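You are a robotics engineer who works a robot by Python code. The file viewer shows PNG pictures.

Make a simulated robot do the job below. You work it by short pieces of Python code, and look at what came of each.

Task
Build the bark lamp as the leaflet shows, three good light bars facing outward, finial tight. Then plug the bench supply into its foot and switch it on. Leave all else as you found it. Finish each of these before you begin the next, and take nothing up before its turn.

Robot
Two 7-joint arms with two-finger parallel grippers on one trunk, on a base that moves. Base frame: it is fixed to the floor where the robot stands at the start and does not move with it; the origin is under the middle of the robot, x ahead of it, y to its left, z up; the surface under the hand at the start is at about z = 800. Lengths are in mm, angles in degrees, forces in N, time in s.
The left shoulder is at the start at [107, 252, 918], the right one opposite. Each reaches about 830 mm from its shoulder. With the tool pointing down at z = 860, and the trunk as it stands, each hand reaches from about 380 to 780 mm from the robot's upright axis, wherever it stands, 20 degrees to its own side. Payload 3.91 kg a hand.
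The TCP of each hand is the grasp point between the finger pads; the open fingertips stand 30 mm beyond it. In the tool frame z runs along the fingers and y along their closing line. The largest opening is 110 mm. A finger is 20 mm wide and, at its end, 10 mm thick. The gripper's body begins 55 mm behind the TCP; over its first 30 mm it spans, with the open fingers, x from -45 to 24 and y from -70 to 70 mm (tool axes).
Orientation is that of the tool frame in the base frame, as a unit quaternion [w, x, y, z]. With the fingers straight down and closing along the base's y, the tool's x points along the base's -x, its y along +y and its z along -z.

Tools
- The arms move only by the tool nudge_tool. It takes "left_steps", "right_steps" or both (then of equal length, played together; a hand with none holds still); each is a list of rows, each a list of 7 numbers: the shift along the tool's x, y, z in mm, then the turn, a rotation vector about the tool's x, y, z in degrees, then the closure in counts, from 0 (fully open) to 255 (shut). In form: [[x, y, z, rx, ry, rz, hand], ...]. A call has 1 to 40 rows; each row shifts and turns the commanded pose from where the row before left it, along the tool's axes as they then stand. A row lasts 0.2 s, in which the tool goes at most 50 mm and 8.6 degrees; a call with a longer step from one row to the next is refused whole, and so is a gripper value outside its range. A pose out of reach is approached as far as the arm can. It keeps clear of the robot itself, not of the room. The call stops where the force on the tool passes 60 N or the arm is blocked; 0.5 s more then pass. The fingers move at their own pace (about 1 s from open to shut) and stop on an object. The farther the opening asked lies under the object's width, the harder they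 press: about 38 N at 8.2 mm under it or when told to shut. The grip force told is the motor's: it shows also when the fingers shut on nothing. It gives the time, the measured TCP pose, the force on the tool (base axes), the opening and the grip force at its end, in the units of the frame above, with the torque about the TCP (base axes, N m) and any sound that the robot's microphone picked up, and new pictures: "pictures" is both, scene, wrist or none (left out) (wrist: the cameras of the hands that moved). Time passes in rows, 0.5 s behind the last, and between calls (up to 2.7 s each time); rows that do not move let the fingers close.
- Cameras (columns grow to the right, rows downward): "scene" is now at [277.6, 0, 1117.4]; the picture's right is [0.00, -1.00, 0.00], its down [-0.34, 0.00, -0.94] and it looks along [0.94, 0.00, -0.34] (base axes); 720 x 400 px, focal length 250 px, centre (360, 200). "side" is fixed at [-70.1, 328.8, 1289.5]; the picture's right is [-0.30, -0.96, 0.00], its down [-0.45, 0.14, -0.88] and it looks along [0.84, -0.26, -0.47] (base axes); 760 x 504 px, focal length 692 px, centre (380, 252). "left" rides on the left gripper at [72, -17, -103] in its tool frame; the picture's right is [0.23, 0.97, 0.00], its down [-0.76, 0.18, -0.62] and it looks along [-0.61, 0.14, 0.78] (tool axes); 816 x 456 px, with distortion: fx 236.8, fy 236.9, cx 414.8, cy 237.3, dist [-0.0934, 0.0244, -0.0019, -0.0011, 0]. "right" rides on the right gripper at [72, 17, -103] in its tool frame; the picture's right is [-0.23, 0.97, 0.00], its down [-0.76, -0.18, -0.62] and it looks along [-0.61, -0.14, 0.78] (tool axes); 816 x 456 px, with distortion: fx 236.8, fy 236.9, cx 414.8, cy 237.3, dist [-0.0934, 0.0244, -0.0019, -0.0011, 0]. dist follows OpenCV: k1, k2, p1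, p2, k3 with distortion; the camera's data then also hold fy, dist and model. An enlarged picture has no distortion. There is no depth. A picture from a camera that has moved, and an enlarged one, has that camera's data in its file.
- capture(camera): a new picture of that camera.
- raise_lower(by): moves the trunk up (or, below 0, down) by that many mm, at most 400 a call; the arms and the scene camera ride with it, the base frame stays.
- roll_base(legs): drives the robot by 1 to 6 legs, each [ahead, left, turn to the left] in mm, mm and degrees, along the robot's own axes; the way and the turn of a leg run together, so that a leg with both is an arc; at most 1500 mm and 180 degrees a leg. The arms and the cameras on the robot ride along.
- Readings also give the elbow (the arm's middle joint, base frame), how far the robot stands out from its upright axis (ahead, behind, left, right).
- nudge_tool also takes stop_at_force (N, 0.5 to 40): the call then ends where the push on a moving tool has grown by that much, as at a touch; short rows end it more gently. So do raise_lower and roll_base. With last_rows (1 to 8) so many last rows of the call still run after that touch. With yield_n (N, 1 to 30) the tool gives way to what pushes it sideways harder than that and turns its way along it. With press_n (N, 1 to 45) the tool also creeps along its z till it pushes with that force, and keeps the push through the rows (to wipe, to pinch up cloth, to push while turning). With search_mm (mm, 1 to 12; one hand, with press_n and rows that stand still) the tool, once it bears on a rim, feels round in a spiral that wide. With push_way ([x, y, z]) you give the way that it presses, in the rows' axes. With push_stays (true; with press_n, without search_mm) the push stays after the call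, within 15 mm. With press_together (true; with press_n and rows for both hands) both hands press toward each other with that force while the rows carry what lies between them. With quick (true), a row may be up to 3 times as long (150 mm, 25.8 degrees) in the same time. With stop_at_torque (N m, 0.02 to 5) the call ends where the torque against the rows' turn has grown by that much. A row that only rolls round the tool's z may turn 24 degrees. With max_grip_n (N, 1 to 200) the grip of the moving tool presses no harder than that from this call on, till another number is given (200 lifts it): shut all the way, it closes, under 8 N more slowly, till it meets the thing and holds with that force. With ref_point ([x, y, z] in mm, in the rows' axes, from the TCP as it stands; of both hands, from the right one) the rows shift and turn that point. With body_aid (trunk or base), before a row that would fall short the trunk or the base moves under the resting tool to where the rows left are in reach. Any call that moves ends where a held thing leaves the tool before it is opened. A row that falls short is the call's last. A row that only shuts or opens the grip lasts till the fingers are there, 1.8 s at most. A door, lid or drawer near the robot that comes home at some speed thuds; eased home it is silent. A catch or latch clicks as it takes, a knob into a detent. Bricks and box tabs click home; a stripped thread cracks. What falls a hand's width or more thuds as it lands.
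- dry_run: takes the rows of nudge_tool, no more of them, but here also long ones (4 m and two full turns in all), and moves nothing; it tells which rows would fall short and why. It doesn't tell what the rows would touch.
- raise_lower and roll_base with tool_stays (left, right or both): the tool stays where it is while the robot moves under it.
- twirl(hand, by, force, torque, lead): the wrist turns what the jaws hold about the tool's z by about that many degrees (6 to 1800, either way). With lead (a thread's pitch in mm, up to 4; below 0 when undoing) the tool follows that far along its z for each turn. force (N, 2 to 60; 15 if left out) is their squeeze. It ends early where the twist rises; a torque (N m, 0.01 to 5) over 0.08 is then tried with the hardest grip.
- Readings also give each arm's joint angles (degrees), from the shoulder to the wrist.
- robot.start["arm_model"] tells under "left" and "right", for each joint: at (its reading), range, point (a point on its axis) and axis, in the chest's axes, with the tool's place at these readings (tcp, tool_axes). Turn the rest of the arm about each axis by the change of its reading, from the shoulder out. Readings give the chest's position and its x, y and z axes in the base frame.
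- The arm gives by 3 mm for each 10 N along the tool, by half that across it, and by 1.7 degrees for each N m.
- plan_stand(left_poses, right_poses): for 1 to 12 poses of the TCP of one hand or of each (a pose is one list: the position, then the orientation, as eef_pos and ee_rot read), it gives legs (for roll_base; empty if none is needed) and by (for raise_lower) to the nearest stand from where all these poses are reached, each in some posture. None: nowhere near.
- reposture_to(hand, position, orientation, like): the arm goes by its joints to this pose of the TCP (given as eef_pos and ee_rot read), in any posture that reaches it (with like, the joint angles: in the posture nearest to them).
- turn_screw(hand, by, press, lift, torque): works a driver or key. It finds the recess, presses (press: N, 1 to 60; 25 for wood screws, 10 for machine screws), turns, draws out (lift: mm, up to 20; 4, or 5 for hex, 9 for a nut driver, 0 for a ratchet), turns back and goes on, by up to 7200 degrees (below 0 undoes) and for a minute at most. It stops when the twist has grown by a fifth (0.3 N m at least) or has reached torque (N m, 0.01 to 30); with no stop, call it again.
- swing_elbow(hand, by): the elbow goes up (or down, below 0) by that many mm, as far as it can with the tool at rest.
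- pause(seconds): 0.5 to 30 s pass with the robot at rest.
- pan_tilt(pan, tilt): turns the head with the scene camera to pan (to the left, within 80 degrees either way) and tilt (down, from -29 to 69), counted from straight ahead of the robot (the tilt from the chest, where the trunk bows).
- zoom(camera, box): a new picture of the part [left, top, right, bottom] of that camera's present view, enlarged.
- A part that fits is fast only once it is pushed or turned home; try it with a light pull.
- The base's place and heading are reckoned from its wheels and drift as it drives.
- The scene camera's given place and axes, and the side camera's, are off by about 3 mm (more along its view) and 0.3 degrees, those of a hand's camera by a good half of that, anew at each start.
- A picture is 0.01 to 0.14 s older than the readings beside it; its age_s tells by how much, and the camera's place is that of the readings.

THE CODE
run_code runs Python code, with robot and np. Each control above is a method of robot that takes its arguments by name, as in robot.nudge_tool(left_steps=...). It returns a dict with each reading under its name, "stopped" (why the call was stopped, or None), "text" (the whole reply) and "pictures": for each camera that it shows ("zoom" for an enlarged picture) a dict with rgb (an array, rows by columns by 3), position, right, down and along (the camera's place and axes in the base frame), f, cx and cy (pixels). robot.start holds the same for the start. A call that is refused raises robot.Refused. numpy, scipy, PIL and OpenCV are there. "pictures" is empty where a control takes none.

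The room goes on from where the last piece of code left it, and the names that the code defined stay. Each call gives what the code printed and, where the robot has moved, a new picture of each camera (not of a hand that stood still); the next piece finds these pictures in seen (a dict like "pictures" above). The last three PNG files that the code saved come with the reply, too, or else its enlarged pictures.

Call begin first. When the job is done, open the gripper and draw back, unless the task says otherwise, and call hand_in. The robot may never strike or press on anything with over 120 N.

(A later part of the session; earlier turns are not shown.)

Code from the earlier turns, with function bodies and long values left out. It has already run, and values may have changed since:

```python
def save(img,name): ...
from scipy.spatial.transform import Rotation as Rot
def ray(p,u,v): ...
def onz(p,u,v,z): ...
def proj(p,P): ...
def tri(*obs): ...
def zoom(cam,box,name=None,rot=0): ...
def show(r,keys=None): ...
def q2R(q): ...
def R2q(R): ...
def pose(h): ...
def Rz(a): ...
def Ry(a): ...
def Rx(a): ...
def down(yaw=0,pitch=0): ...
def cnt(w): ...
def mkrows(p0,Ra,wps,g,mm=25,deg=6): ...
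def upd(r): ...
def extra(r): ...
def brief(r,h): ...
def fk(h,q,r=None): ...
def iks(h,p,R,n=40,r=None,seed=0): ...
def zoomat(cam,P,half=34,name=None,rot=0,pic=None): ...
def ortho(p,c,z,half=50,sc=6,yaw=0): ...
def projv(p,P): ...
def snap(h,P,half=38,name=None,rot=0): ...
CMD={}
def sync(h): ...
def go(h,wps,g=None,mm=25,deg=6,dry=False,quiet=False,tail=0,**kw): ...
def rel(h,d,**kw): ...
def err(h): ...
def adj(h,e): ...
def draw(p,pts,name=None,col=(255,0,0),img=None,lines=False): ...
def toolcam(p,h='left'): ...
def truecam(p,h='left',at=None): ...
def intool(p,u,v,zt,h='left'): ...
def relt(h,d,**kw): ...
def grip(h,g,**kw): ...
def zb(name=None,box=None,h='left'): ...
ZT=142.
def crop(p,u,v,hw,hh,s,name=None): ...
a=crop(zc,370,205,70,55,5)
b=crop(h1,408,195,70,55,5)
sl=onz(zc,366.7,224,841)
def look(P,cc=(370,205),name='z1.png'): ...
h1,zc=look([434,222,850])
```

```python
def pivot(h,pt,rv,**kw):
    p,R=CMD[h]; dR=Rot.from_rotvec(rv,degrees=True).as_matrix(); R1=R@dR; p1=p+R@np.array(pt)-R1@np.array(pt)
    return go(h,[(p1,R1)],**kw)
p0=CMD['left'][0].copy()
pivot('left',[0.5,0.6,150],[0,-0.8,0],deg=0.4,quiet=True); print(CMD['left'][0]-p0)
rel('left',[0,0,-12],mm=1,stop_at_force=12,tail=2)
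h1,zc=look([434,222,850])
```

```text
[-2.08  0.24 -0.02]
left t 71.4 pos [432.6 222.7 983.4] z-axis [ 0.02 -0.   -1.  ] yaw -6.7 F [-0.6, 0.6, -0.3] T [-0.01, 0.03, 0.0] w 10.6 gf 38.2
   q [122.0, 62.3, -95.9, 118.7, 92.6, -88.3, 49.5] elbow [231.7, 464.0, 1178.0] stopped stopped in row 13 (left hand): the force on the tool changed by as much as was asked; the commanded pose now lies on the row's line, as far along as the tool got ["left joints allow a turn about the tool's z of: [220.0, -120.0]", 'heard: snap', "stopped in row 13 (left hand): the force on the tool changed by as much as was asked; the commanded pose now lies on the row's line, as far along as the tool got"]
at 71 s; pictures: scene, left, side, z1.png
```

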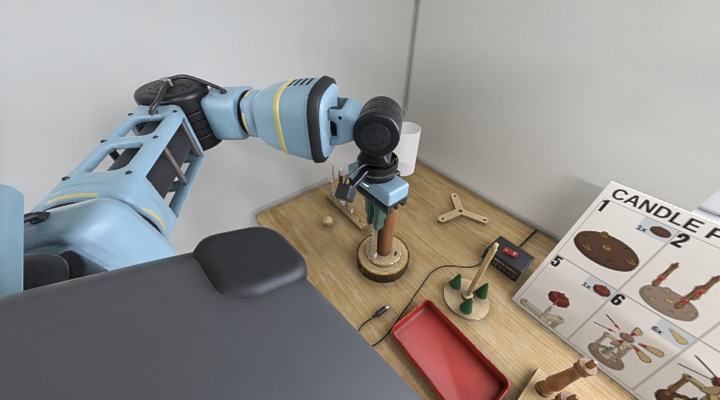

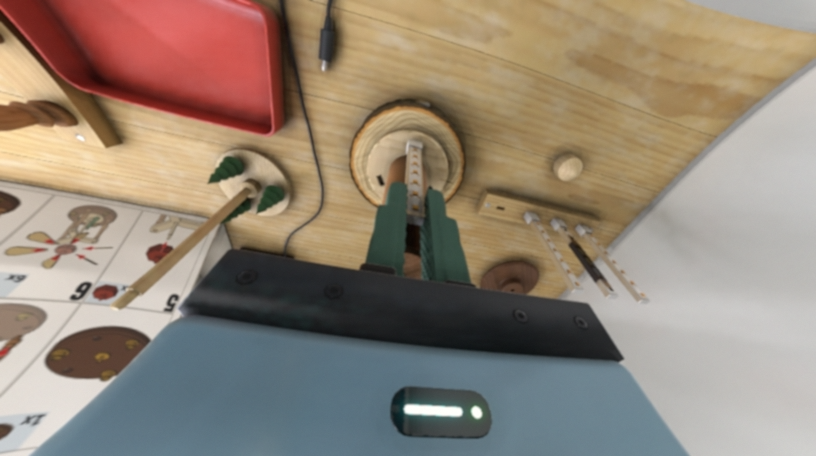

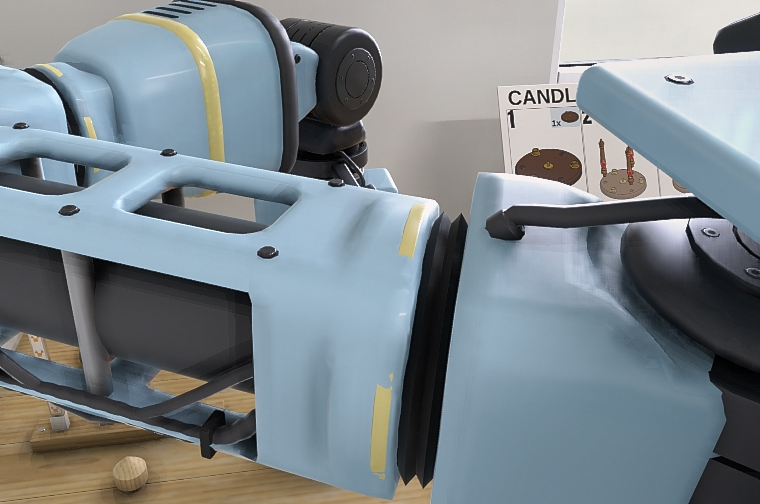

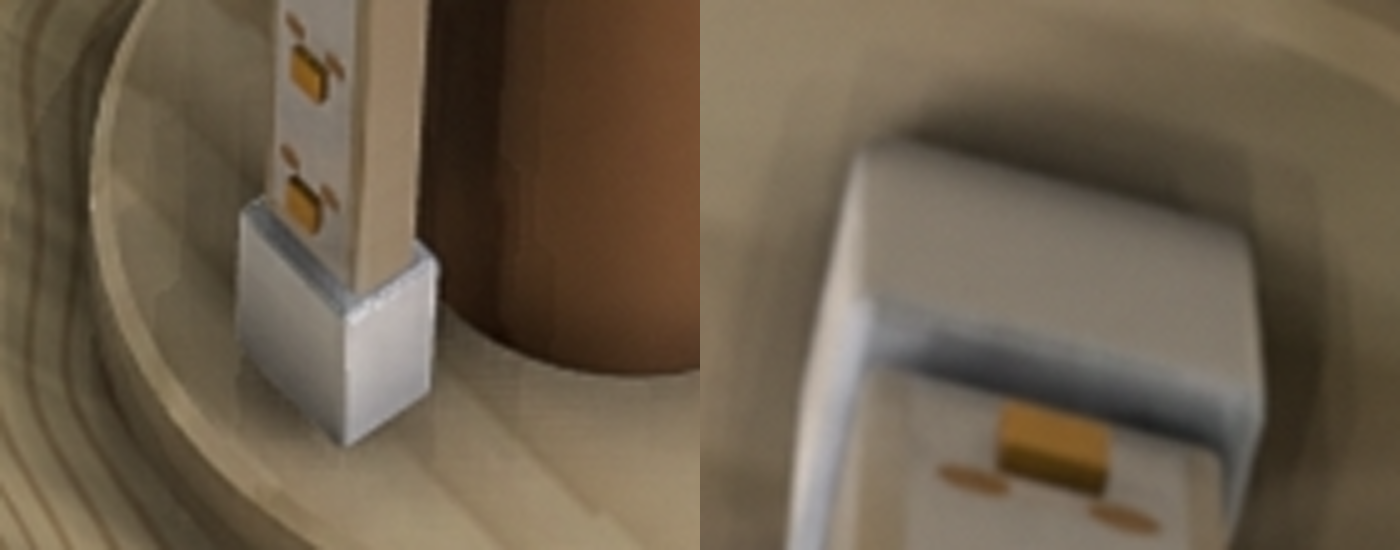

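```python
r=upd(robot.pause(seconds=0.6)); print(r['left_wrist_force'])
rel('left',[0,0,1.0],mm=0.25,stop_at_force=3,tail=3)
h1,zc=look([434,222,850],name='z2.png')
rel('left',[0,0,-6],mm=0.5,stop_at_force=10,tail=2)
grip('left',cnt(22))
h1,zc=look([434,222,850])
```

```text
[-0.1, -0.4, 0.3]
left t 73.6 pos [433.  223.1 983.4] z-axis [ 0.01 -0.01 -1.  ] yaw -6.7 F [-1.6, -0.6, -0.6] T [-0.09, 0.16, -0.01] w 10.6 gf 37.6
   q [122.0, 62.3, -95.8, 118.5, 92.8, -88.2, 49.2] elbow [231.7, 464.0, 1178.0] stopped None ["left joints allow a turn about the tool's z of: [220.0, -120.0]"]
left t 76.5 pos [432.9 223.1 983.4] z-axis [ 0.01 -0.01 -1.  ] yaw -6.7 F [-0.5, -1.0, -0.4] T [-0.04, 0.08, -0.02] w 10.6 gf 37.9
   q [121.8, 62.3, -95.6, 118.5, 92.7, -88.3, 49.3] elbow [233.8, 461.1, 1175.2] stopped stopped in row 12 (left hand): the force on the tool changed by as much as was asked; the commanded pose now lies on the row's line, as far along as the tool got ["left joints allow a turn about the tool's z of: [220.0, -120.0]", "stopped in row 12 (left hand): the force on the tool changed by as much as was asked; the commanded pose now lies on the row's line, as far along as the tool got"]
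left t 77.7 pos [432.9 223.1 983.5] z-axis [ 0.01 -0.01 -1.  ] yaw -6.8 F [0.0, -0.1, 0.2] T [0.01, -0.05, 0.02] w 21.6 gf 0.0
   q [121.8, 62.3, -95.6, 118.5, 92.6, -88.4, 49.3] elbow [233.8, 461.1, 1175.2] stopped None ["left joints allow a turn about the tool's z of: [220.0, -120.0]"]
at 78 s; pictures: scene, left, side, z2.png, z1.png
```

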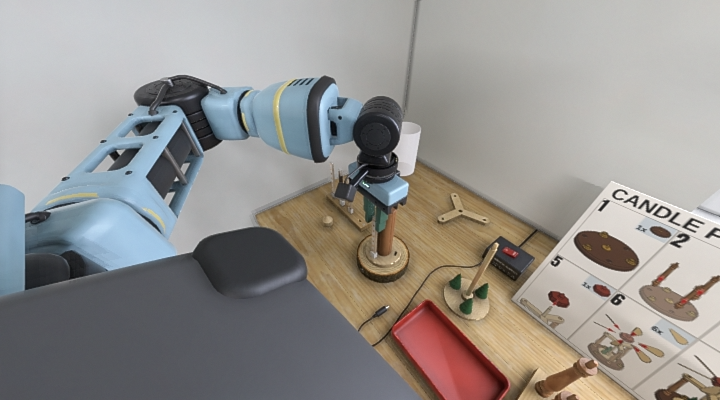

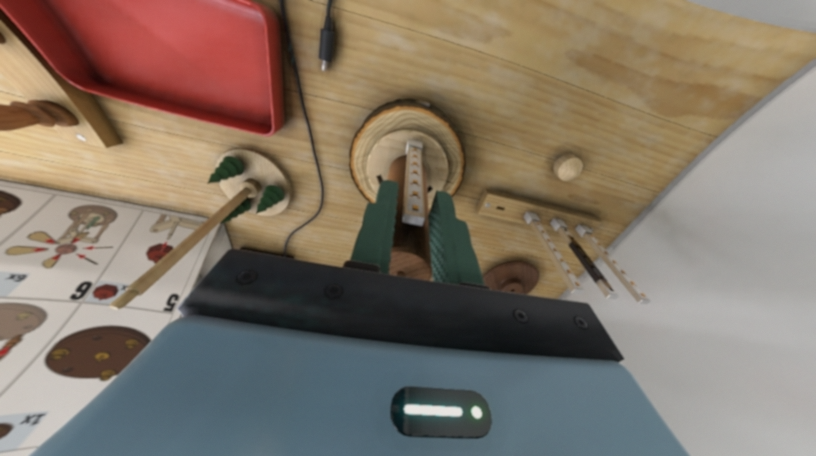

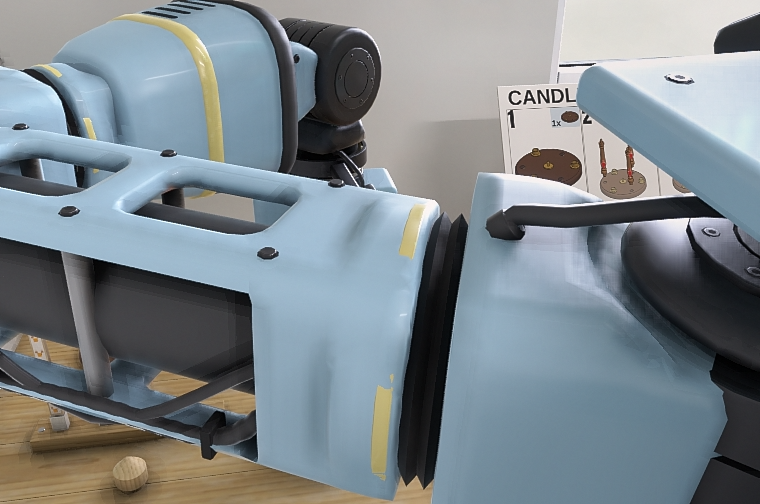

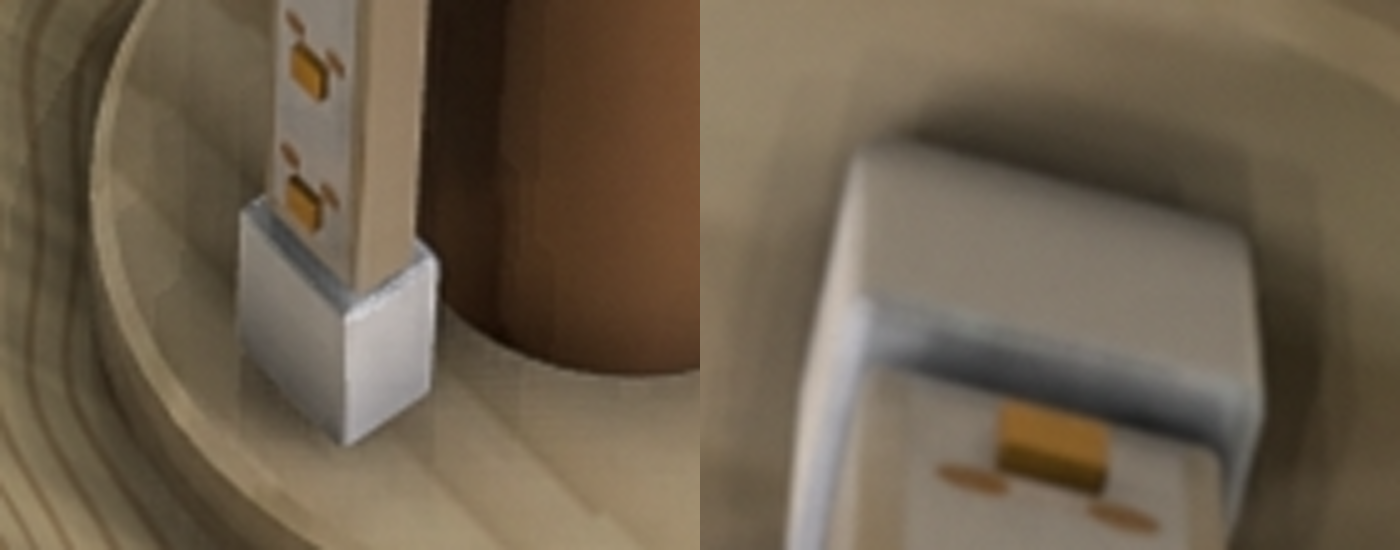

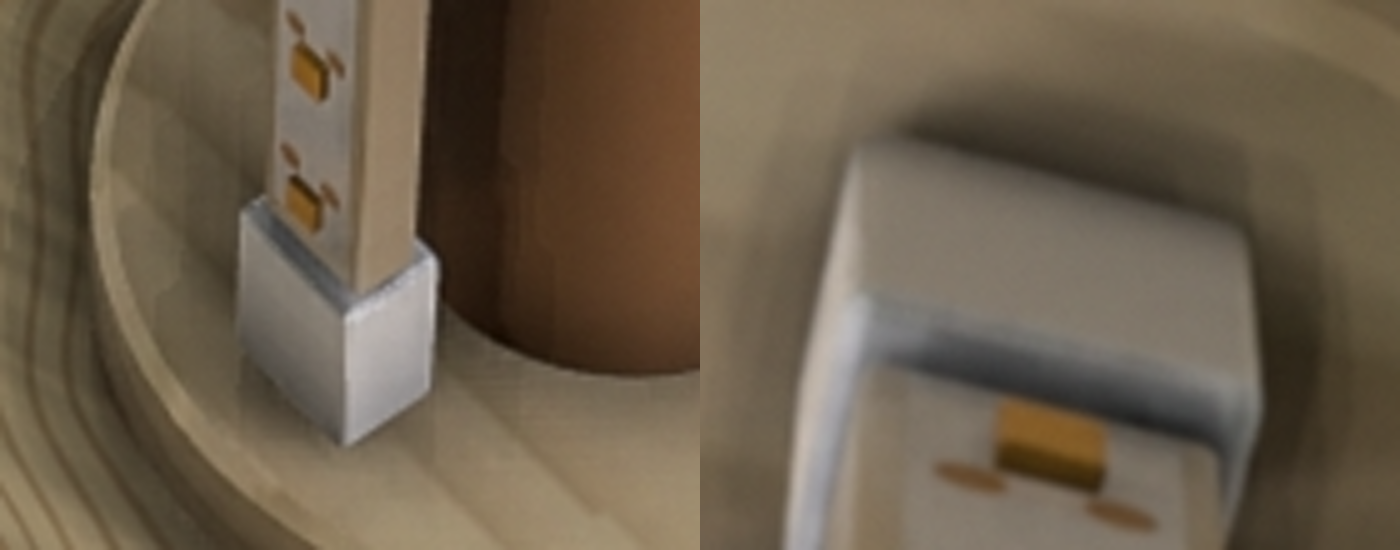

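```python
rel('left',[0,0,35],mm=8,stop_at_force=5,quiet=True)
E=[]
go('left',[([425,240,1035],down(-6.5))],quiet=True); E.append(err('left'))
go('left',[([435,330,1035],None)],g=cnt(28),quiet=True); E.append(err('left'))
go('left',[([516,391.3,1020],None)],quiet=True); E.append(err('left'))
go('left',[([516,391.3,1000],None)],quiet=True); E.append(err('left'))
print(np.array(E)); adj('left',np.mean(E,0))
go('left',[([516,391.3,985],down(-6.5))],mm=10,tail=2); print(err('left'))
BOX2=[330,125,500,235]
zl=zb('z1.png',BOX2)
```

```text
[[-0.5  -0.2  -0.8   0.09 -0.35 -0.27]
 [-0.2   0.4  -1.7   0.22 -0.24 -0.15]
 [ 1.   -0.4  -0.7   0.    0.   -0.38]
 [ 0.   -0.5  -0.2   0.11 -0.12 -0.27]]
left t 84.4 pos [515.  392.3 986. ] z-axis [ 0.  0. -1.] yaw -6.2 F [-0.7, -0.6, -0.2] T [0.04, -0.03, 0.0] w 28.0 gf 0.1
   q [119.8, 65.6, -94.6, 86.4, 92.0, -90.4, 14.5] elbow [218.0, 475.3, 1171.4] stopped None ["left joints allow a turn about the tool's z of: [180.0, -150.0]"]
[-1.    1.    1.    0.23 -0.01  0.31]
at 84 s; pictures: scene, left, side, z1.png
```

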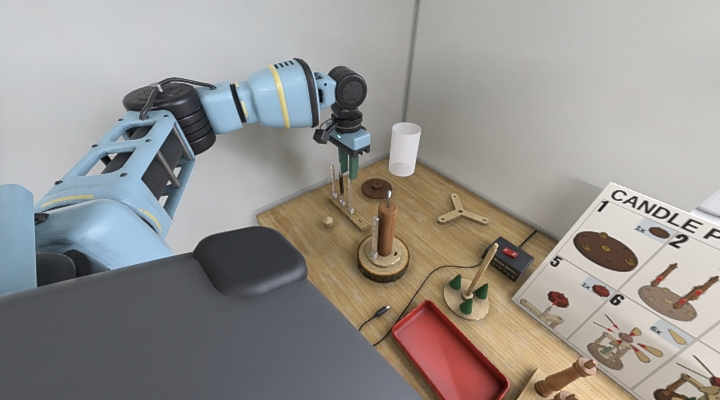

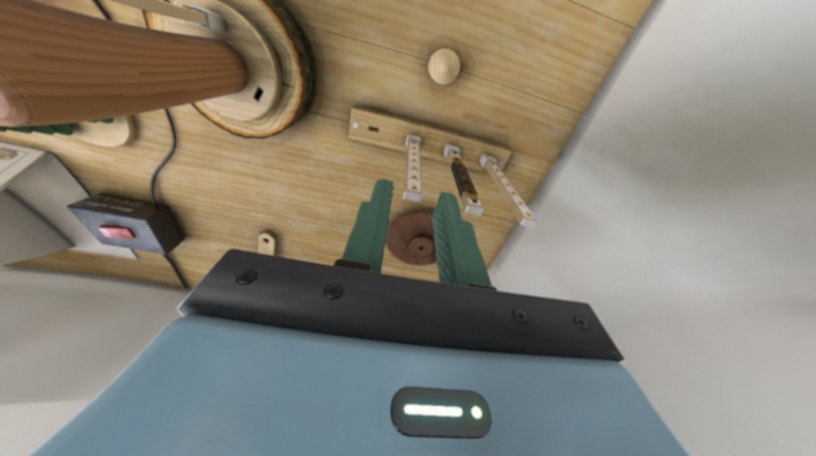

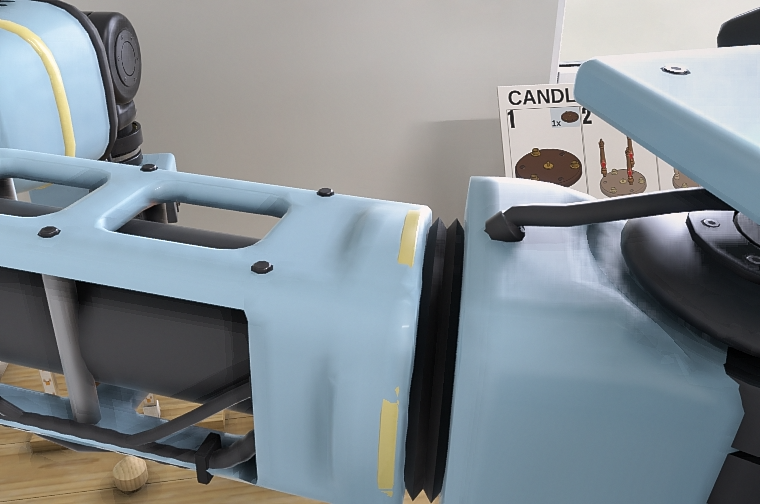

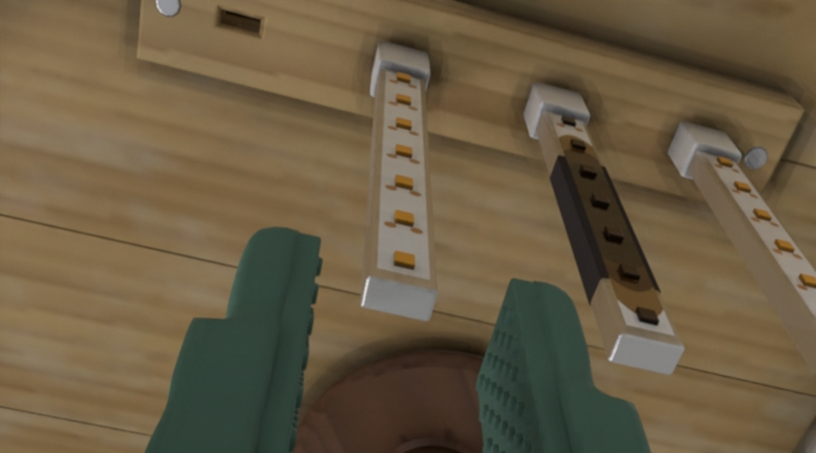

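```python
c=np.array([intool(zl,*uv,41) for uv in [(367,277),(437,291),(429,321),(361,306)]]); print(c,c.mean(0))
b=np.array([intool(zl,*uv,172) for uv in [(378,41),(428,53)]]); print(b,b.mean(0))
d=c.mean(0)[:2]-np.array([-2.2,0.2])
relt('left',[d[0],d[1],0],quiet=True)
rel('left',[0,0,-30],mm=6,stop_at_force=5,tail=2)
zl=zb('z1.png',BOX2)
```

```text
[[-1.04 -5.65 41.  ]
 [-0.91  6.5  41.  ]
 [-6.89  6.58 41.  ]
 [-6.69 -5.54 41.  ]] [-3.88  0.47 41.  ]
[[  2.05  -7.71 172.  ]
 [  2.14   6.42 172.  ]] [  2.1   -0.65 172.  ]
left t 86.7 pos [517.5 390.3 954.7] z-axis [ 0.  0. -1.] yaw -6.2 F [-0.1, -0.5, 0.5] T [0.0, -0.01, 0.01] w 28.0 gf 0.0
   q [116.4, 65.2, -95.0, 86.0, 90.8, -86.8, 14.5] elbow [218.0, 470.2, 1161.4] stopped None ["left joints allow a turn about the tool's z of: [180.0, -150.0]"]
at 87 s; pictures: scene, left, side, z1.png
```

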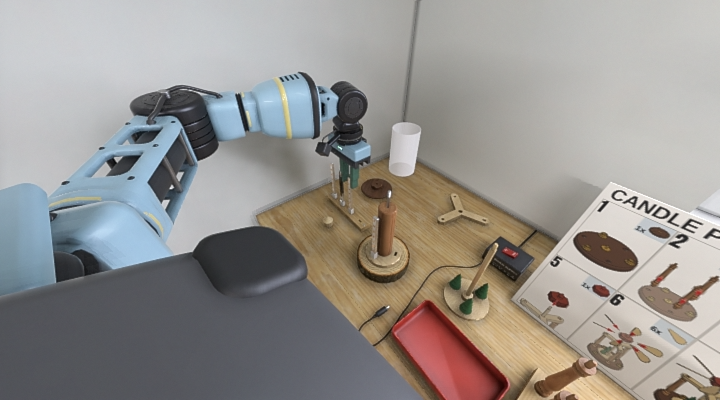

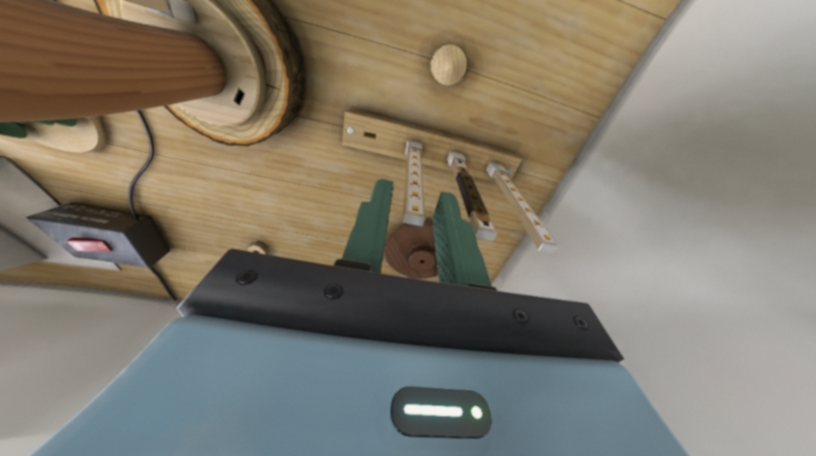

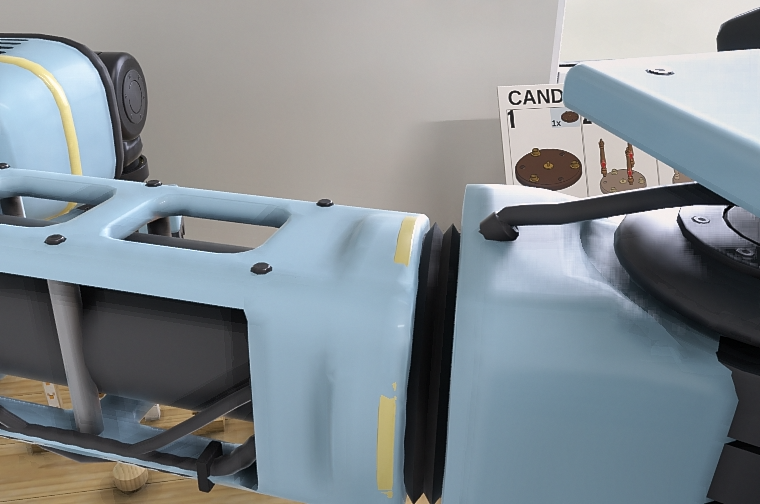

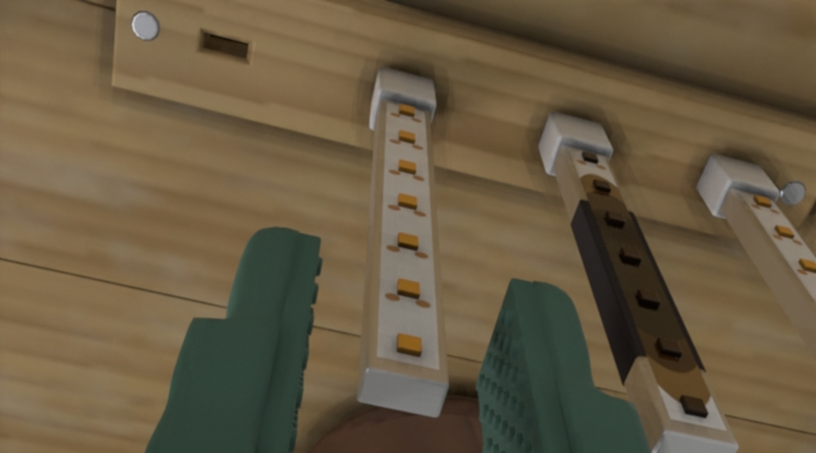

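```python
c=np.array([intool(zl,*uv,10.5) for uv in [(365,368),(449,384),(438,418),(357,401)]]); print(c,c.mean(0))
d=c.mean(0)[:2]-np.array([-2.2,0.3]); print(d)
relt('left',[0,d[1],0],quiet=True)
grip('left',cnt(16)); grip('left',255)
ref0=zb('z1.png')
rel('left',[0,0,30],mm=4,stop_at_force=15)
ref1=zb('z2.png')
```

```text
[[ 0.65 -5.24 10.5 ]
 [ 0.74  7.1  10.5 ]
 [-5.48  7.06 10.5 ]
 [-5.22 -5.23 10.5 ]] [-2.33  0.92 10.5 ]
[-0.13  0.62]
left t 88.2 pos [518.1 392.6 956. ] z-axis [ 0.  0. -1.] yaw -6.2 F [0.2, -0.4, 0.1] T [-0.01, 0.03, -0.02] w 15.8 gf 0.1
   q [116.4, 65.2, -94.9, 85.7, 90.9, -86.8, 14.3] elbow [219.7, 470.6, 1163.2] stopped None ["left joints allow a turn about the tool's z of: [180.0, -150.0]"]
left t 89.2 pos [518.1 392.5 956. ] z-axis [ 0.  0. -1.] yaw -6.2 F [0.3, 0.9, -0.8] T [-0.01, -0.02, -0.01] w 10.8 gf 37.9
   q [116.4, 65.2, -94.9, 85.7, 90.9, -86.8, 14.2] elbow [219.7, 470.6, 1163.2] stopped None ["left joints allow a turn about the tool's z of: [180.0, -150.0]"]
left t 91.2 pos [517.4 392.  983.4] z-axis [ 0.  0. -1.] yaw -6.2 F [-0.2, 0.4, -0.2] T [0.01, 0.0, 0.0] w 10.8 gf 38.3
   q [118.6, 65.2, -93.1, 85.8, 91.5, -90.7, 14.3] elbow [216.2, 472.6, 1169.5] stopped None ["left joints allow a turn about the tool's z of: [180.0, -150.0]"]
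at 91 s; pictures: scene, left, side, z1.png, z2.png
```

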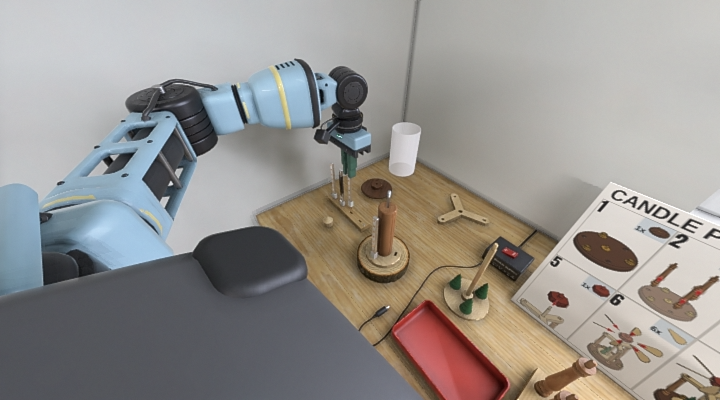

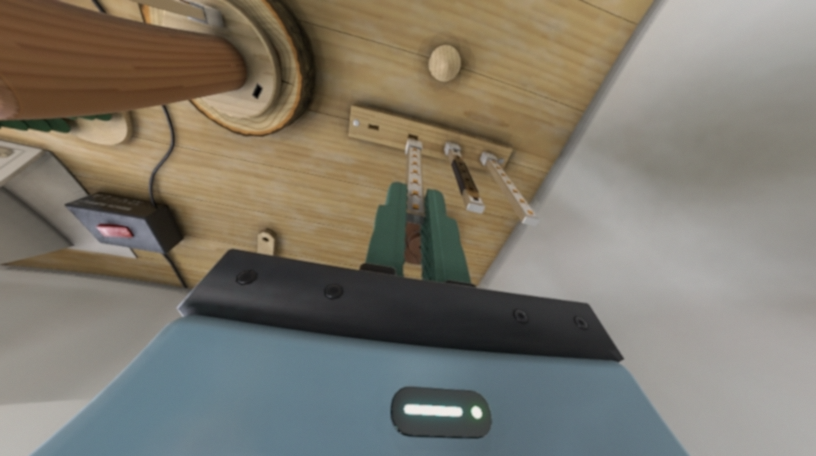

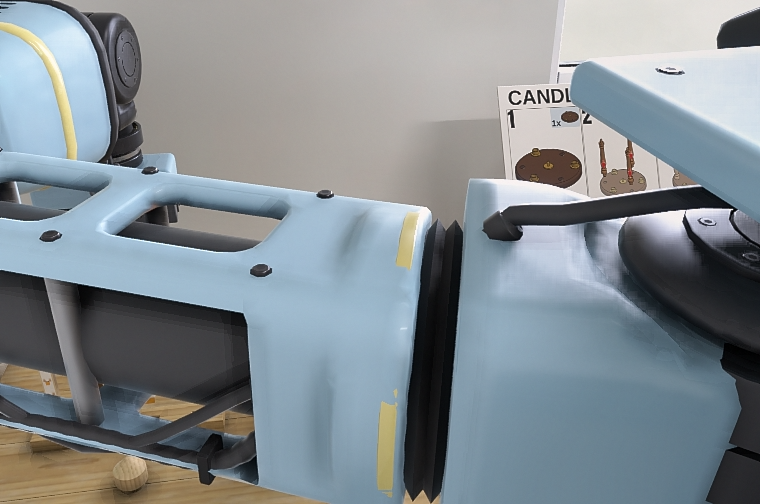

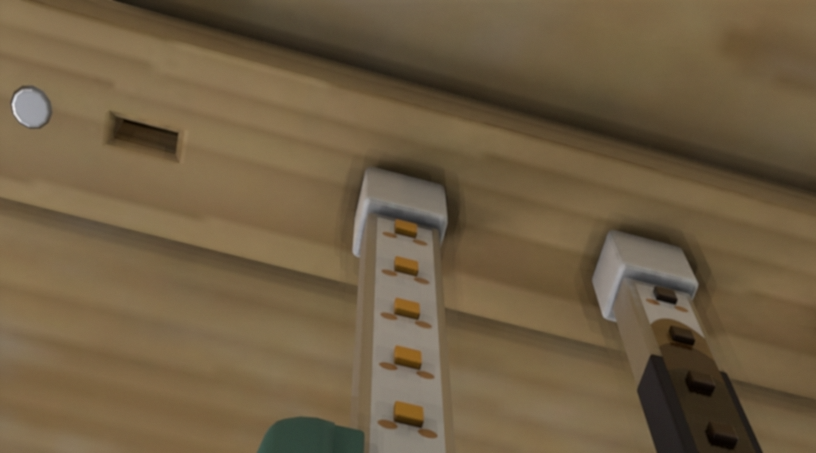

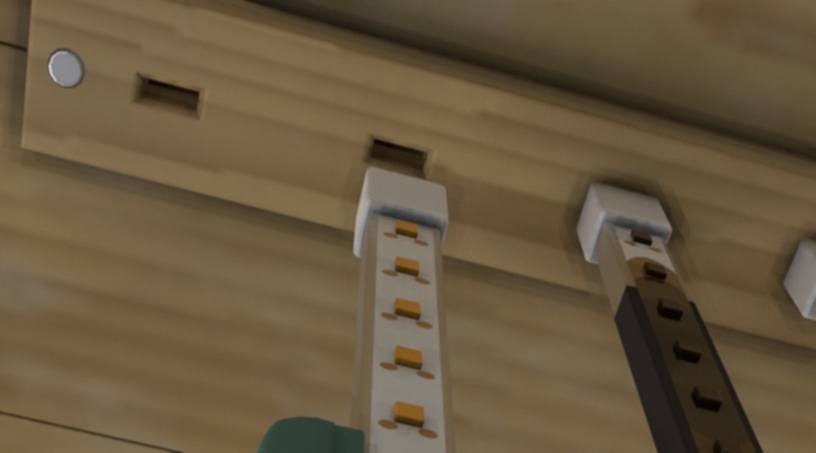

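```python
wp=[([517,392,1025],None),([525,290,1025],down(25)),([530,200,1025],down(70)),([490,162,1025],down(113.6)),([477.7,190.3,1012],None)]
x=go('left',wp,dry=True)
if x.get('every row is in reach') is not None or 'every row is in reach' in x['text']:
    go('left',wp,mm=15,tail=2); print(err('left'))
    h1=zb('z1.png'); zc=zoomat('scene',[478,190,850],34,'z2.png')
```

```text
every row is in reach
left t 97.6 pos [ 478.4  190.2 1012.3] z-axis [ 0. -0. -1.] yaw 113.7 F [0.4, 0.4, -0.3] T [0.0, -0.01, 0.0] w 10.8 gf 38.4
   q [125.5, 52.1, -96.1, 107.7, 97.0, -90.4, 169.0] elbow [277.4, 426.2, 1197.6] stopped None ["left joints allow a turn about the tool's z of: [340.0, 0.0]"]
[ 0.7  -0.1   0.3   0.    0.    0.07]
at 98 s; pictures: scene, left, side, z1.png, z2.png
```

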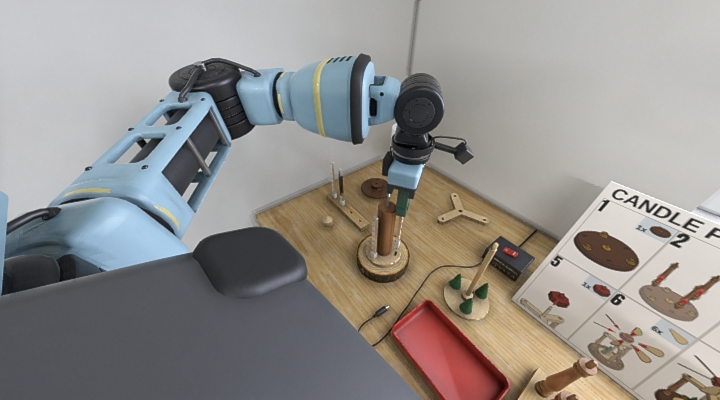

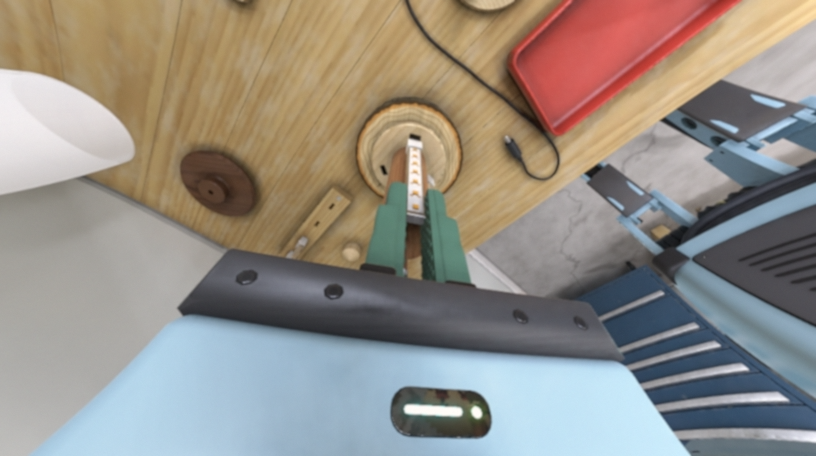

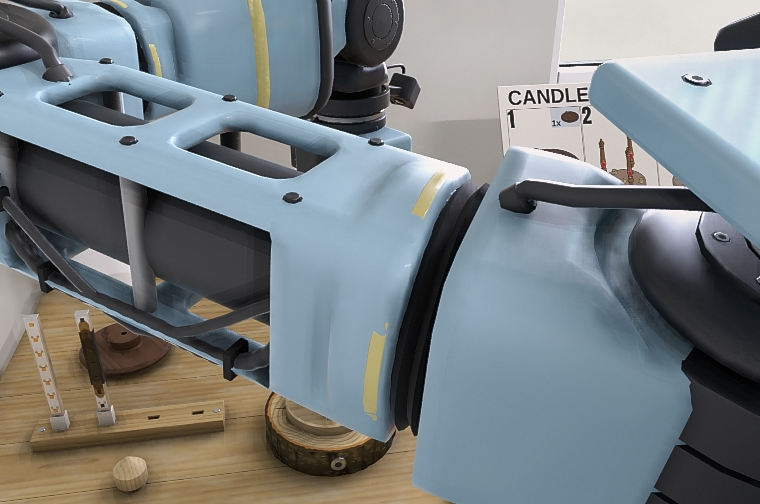

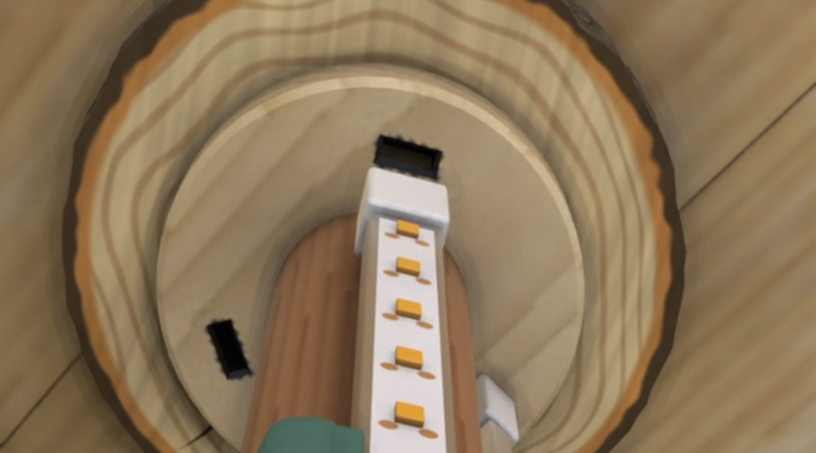

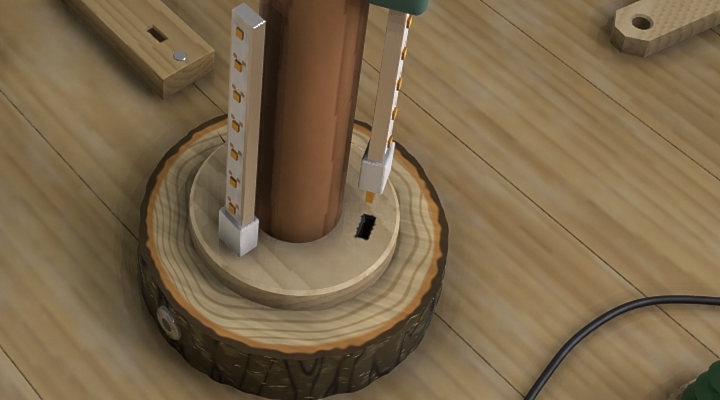

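```python
def offs(h1,slot,block,zt):
    s=np.array([intool(h1,*uv,zt) for uv in slot]); b=np.array([intool(h1,*uv,ZT) for uv in block])
    sc=s.mean(0) if len(slot)==4 else s.mean(0)-[2.8,0,0]
    t=b.mean(0)-[5.0,0,0]
    print('slot',sc,'tongue',t,'yaw slot/block',np.degrees(np.arctan2(s[1,0]-s[0,0],s[1,1]-s[0,1])),np.degrees(np.arctan2(b[1,0]-b[0,0],b[1,1]-b[0,1])))
    return (sc-t)[:2]
d=offs(h1,[(378,133.5),(442.5,150),(437,181),(373,165)],[(370,166.5),(447,185.5)],170.6); print(d)
relt('left',[d[0],d[1],12],mm=5,stop_at_force=4,tail=2)
h1,zc=look([478,190,850])
```

```text
slot [  0.29   1.12 170.6 ] tongue [ -0.02   0.18 142.  ] yaw slot/block -0.4422615790741074 -0.17180608045061382
[0.31 0.93]
left t 98.8 pos [477.1 189.9 998.2] z-axis [ 0. -0. -1.] yaw 113.7 F [-0.7, 0.8, -0.2] T [-0.01, 0.01, 0.0] w 10.8 gf 38.4
   q [124.2, 52.2, -96.5, 108.0, 95.7, -89.1, 169.2] elbow [278.4, 425.5, 1190.1] stopped None ["left joints allow a turn about the tool's z of: [340.0, 0.0]"]
at 99 s; pictures: scene, left, side, z1.png
```

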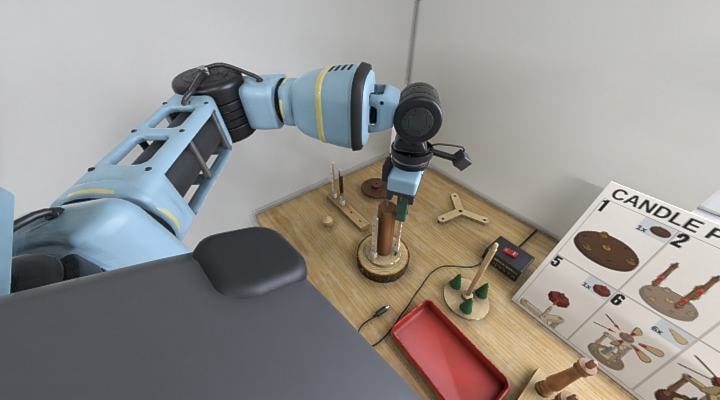

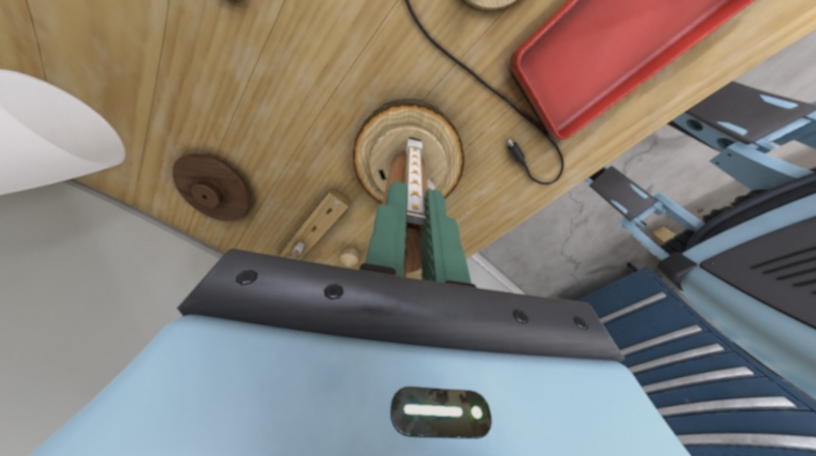

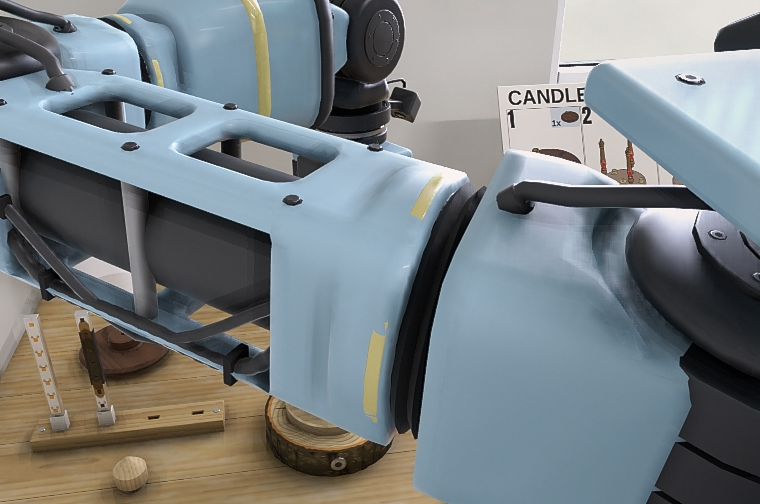

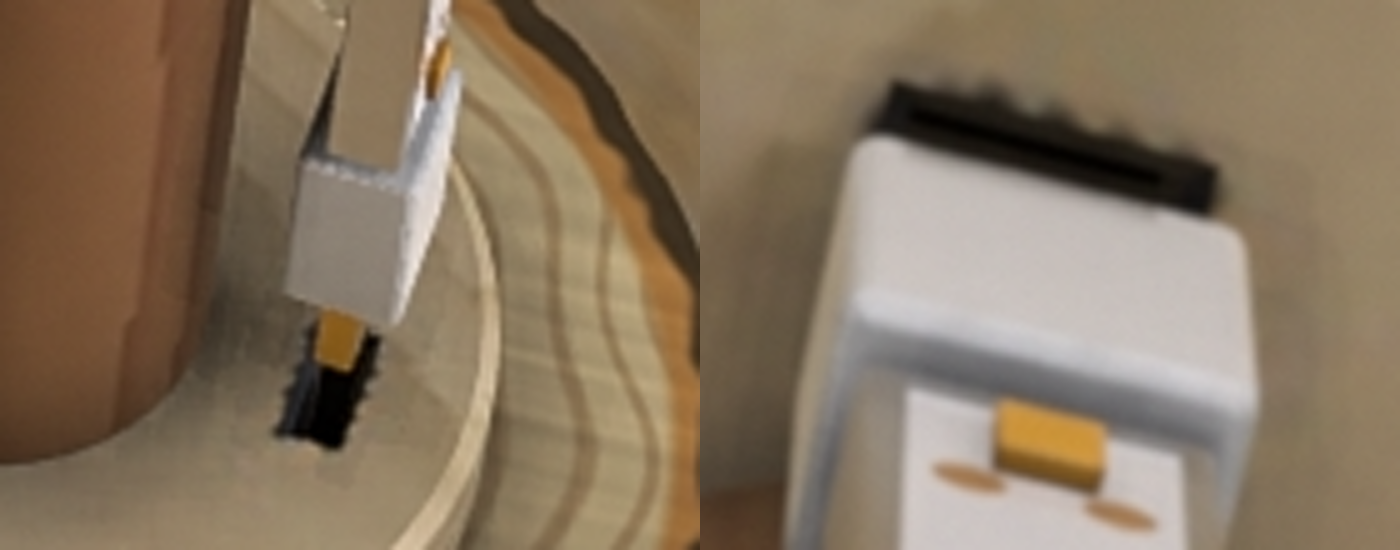

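```python
for zt in (157,158.5,160): print(offs(h1,[(376.6,156),(441.6,173)],[(370,166.5),(447,185.5)],zt))
Rt=CMD['left'][1]
sl=onz(zc,300+306/5,150+443.5/5,841)
for g in (5,6.5,8,9.5): print(g,Rt.T@(sl-onz(zc,300+333.5/5,150+367.5/5,841+g)))
```

```text
slot [ -0.01   0.81 157.  ] tongue [ -0.02   0.18 142.  ] yaw slot/block -0.8704430413077805 -0.17180608045061382
[0.01 0.63]
slot [ -0.42   0.91 158.5 ] tongue [ -0.02   0.18 142.  ] yaw slot/block -0.8704430413077472 -0.17180608045061382
[-0.4   0.73]
slot [ -0.83   1.01 160.  ] tongue [ -0.02   0.18 142.  ] yaw slot/block -0.8704430413077793 -0.17180608045061382
[-0.8   0.82]
5 [-0.62  4.41  5.  ]
6.5 [-0.78  3.29  6.5 ]
8 [-0.93  2.18  8.  ]
9.5 [-1.09  1.07  9.5 ]
at 99 s; pictures: none, as the robot has not moved
```

```python
relt('left',[-0.6,0.7,4],mm=2,quiet=True,stop_at_force=4)
rel('left',[0,0,-9],mm=1,stop_at_force=4,tail=2)
h1,zc=look([478,190,850])
```

```text
left t 102.3 pos [476.1 189.1 987.7] z-axis [ 0. -0. -1.] yaw 113.7 F [0.5, 1.0, -0.1] T [0.01, -0.01, -0.05] w 10.8 gf 38.1
   q [125.0, 52.1, -99.4, 108.4, 95.5, -86.8, 169.3] elbow [276.4, 426.0, 1192.9] stopped stopped in row 10 (left hand): the force on the tool changed by as much as was asked; the commanded pose now lies on the row's line, as far along as the tool got ["left joints allow a turn about the tool's z of: [340.0, 0.0]", "stopped in row 10 (left hand): the force on the tool changed by as much as was asked; the commanded pose now lies on the row's line, as far along as the tool got"]
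at 102 s; pictures: scene, left, side, z1.png
```

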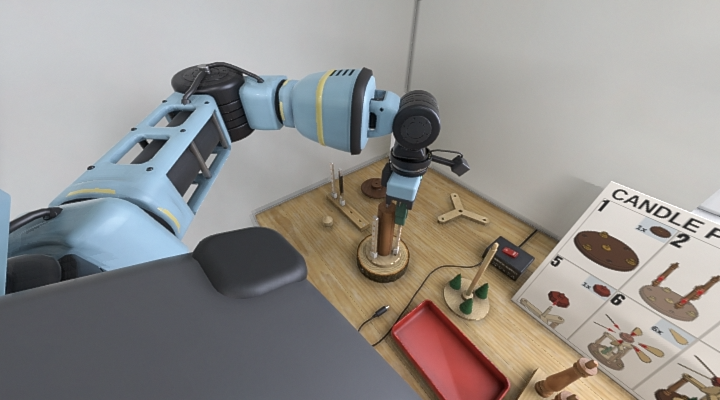

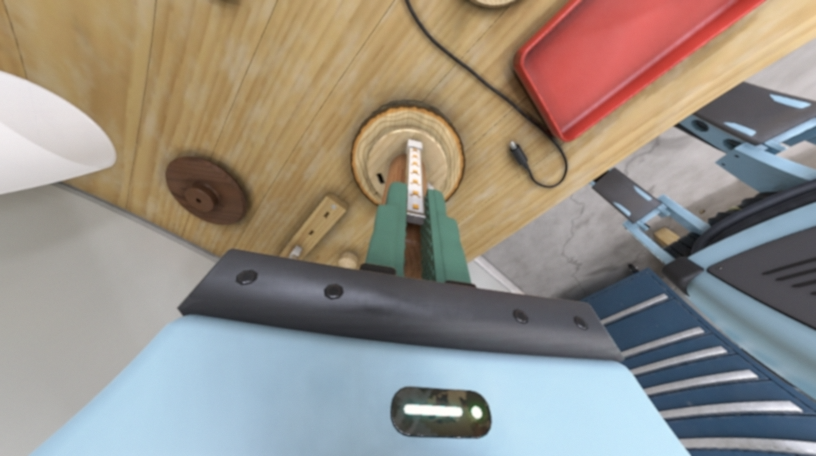

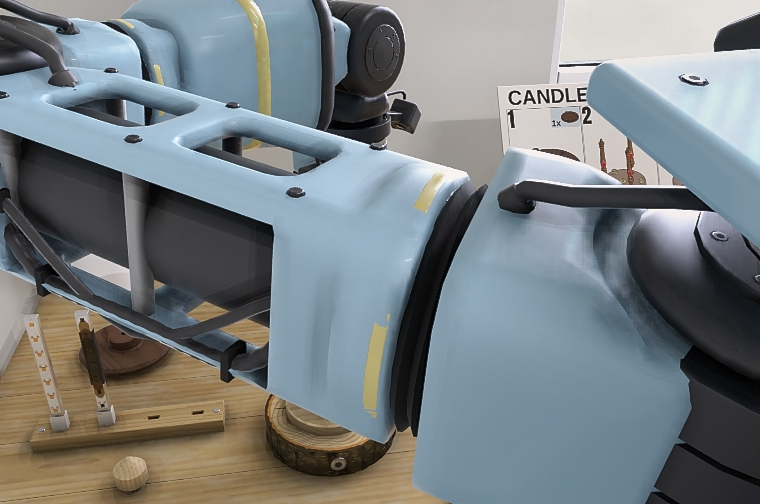

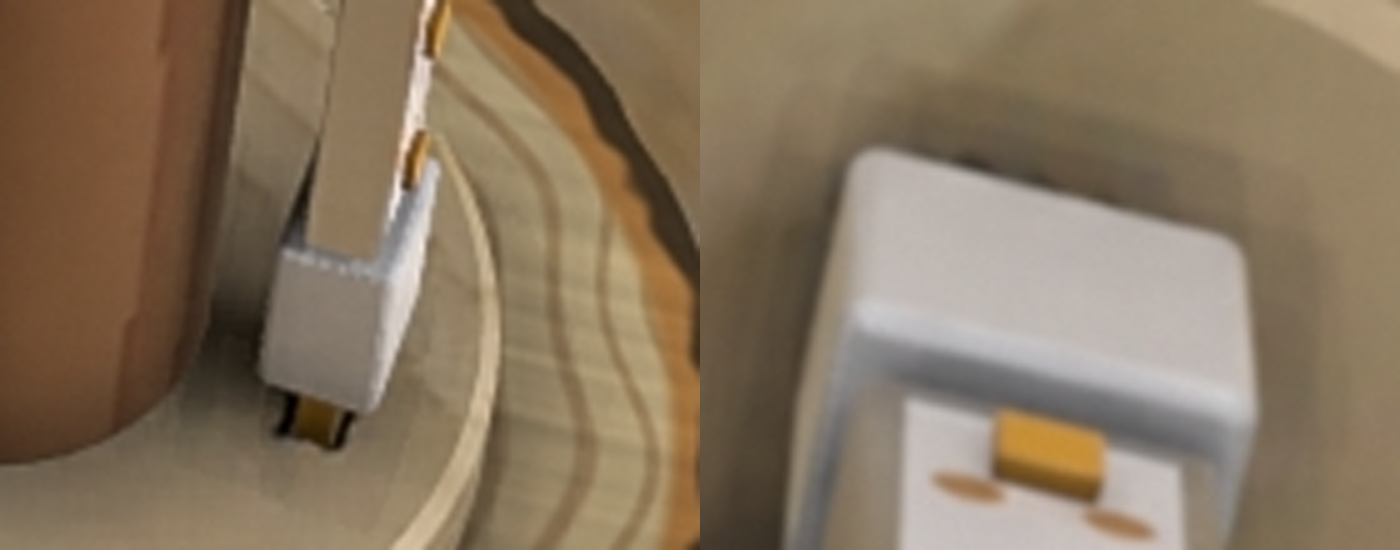

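```python
pivot('left',[0,0.2,150],[0,-0.4,0],deg=0.4,quiet=True)
rel('left',[0,0,-12],mm=1,stop_at_force=12,tail=2)
h1,zc=look([478,190,850])
```

```text
left t 105.8 pos [476.2 189.  982.1] z-axis [-0.    0.01 -1.  ] yaw 113.8 F [-0.5, 1.1, 9.9] T [0.14, 0.07, -0.03] w 10.8 gf 37.9
   q [124.2, 51.5, -99.6, 108.0, 94.8, -86.8, 169.6] elbow [282.6, 420.9, 1191.8] stopped None ["left joints allow a turn about the tool's z of: [340.0, 0.0]", 'heard: snap']
at 106 s; pictures: scene, left, side, z1.png
```

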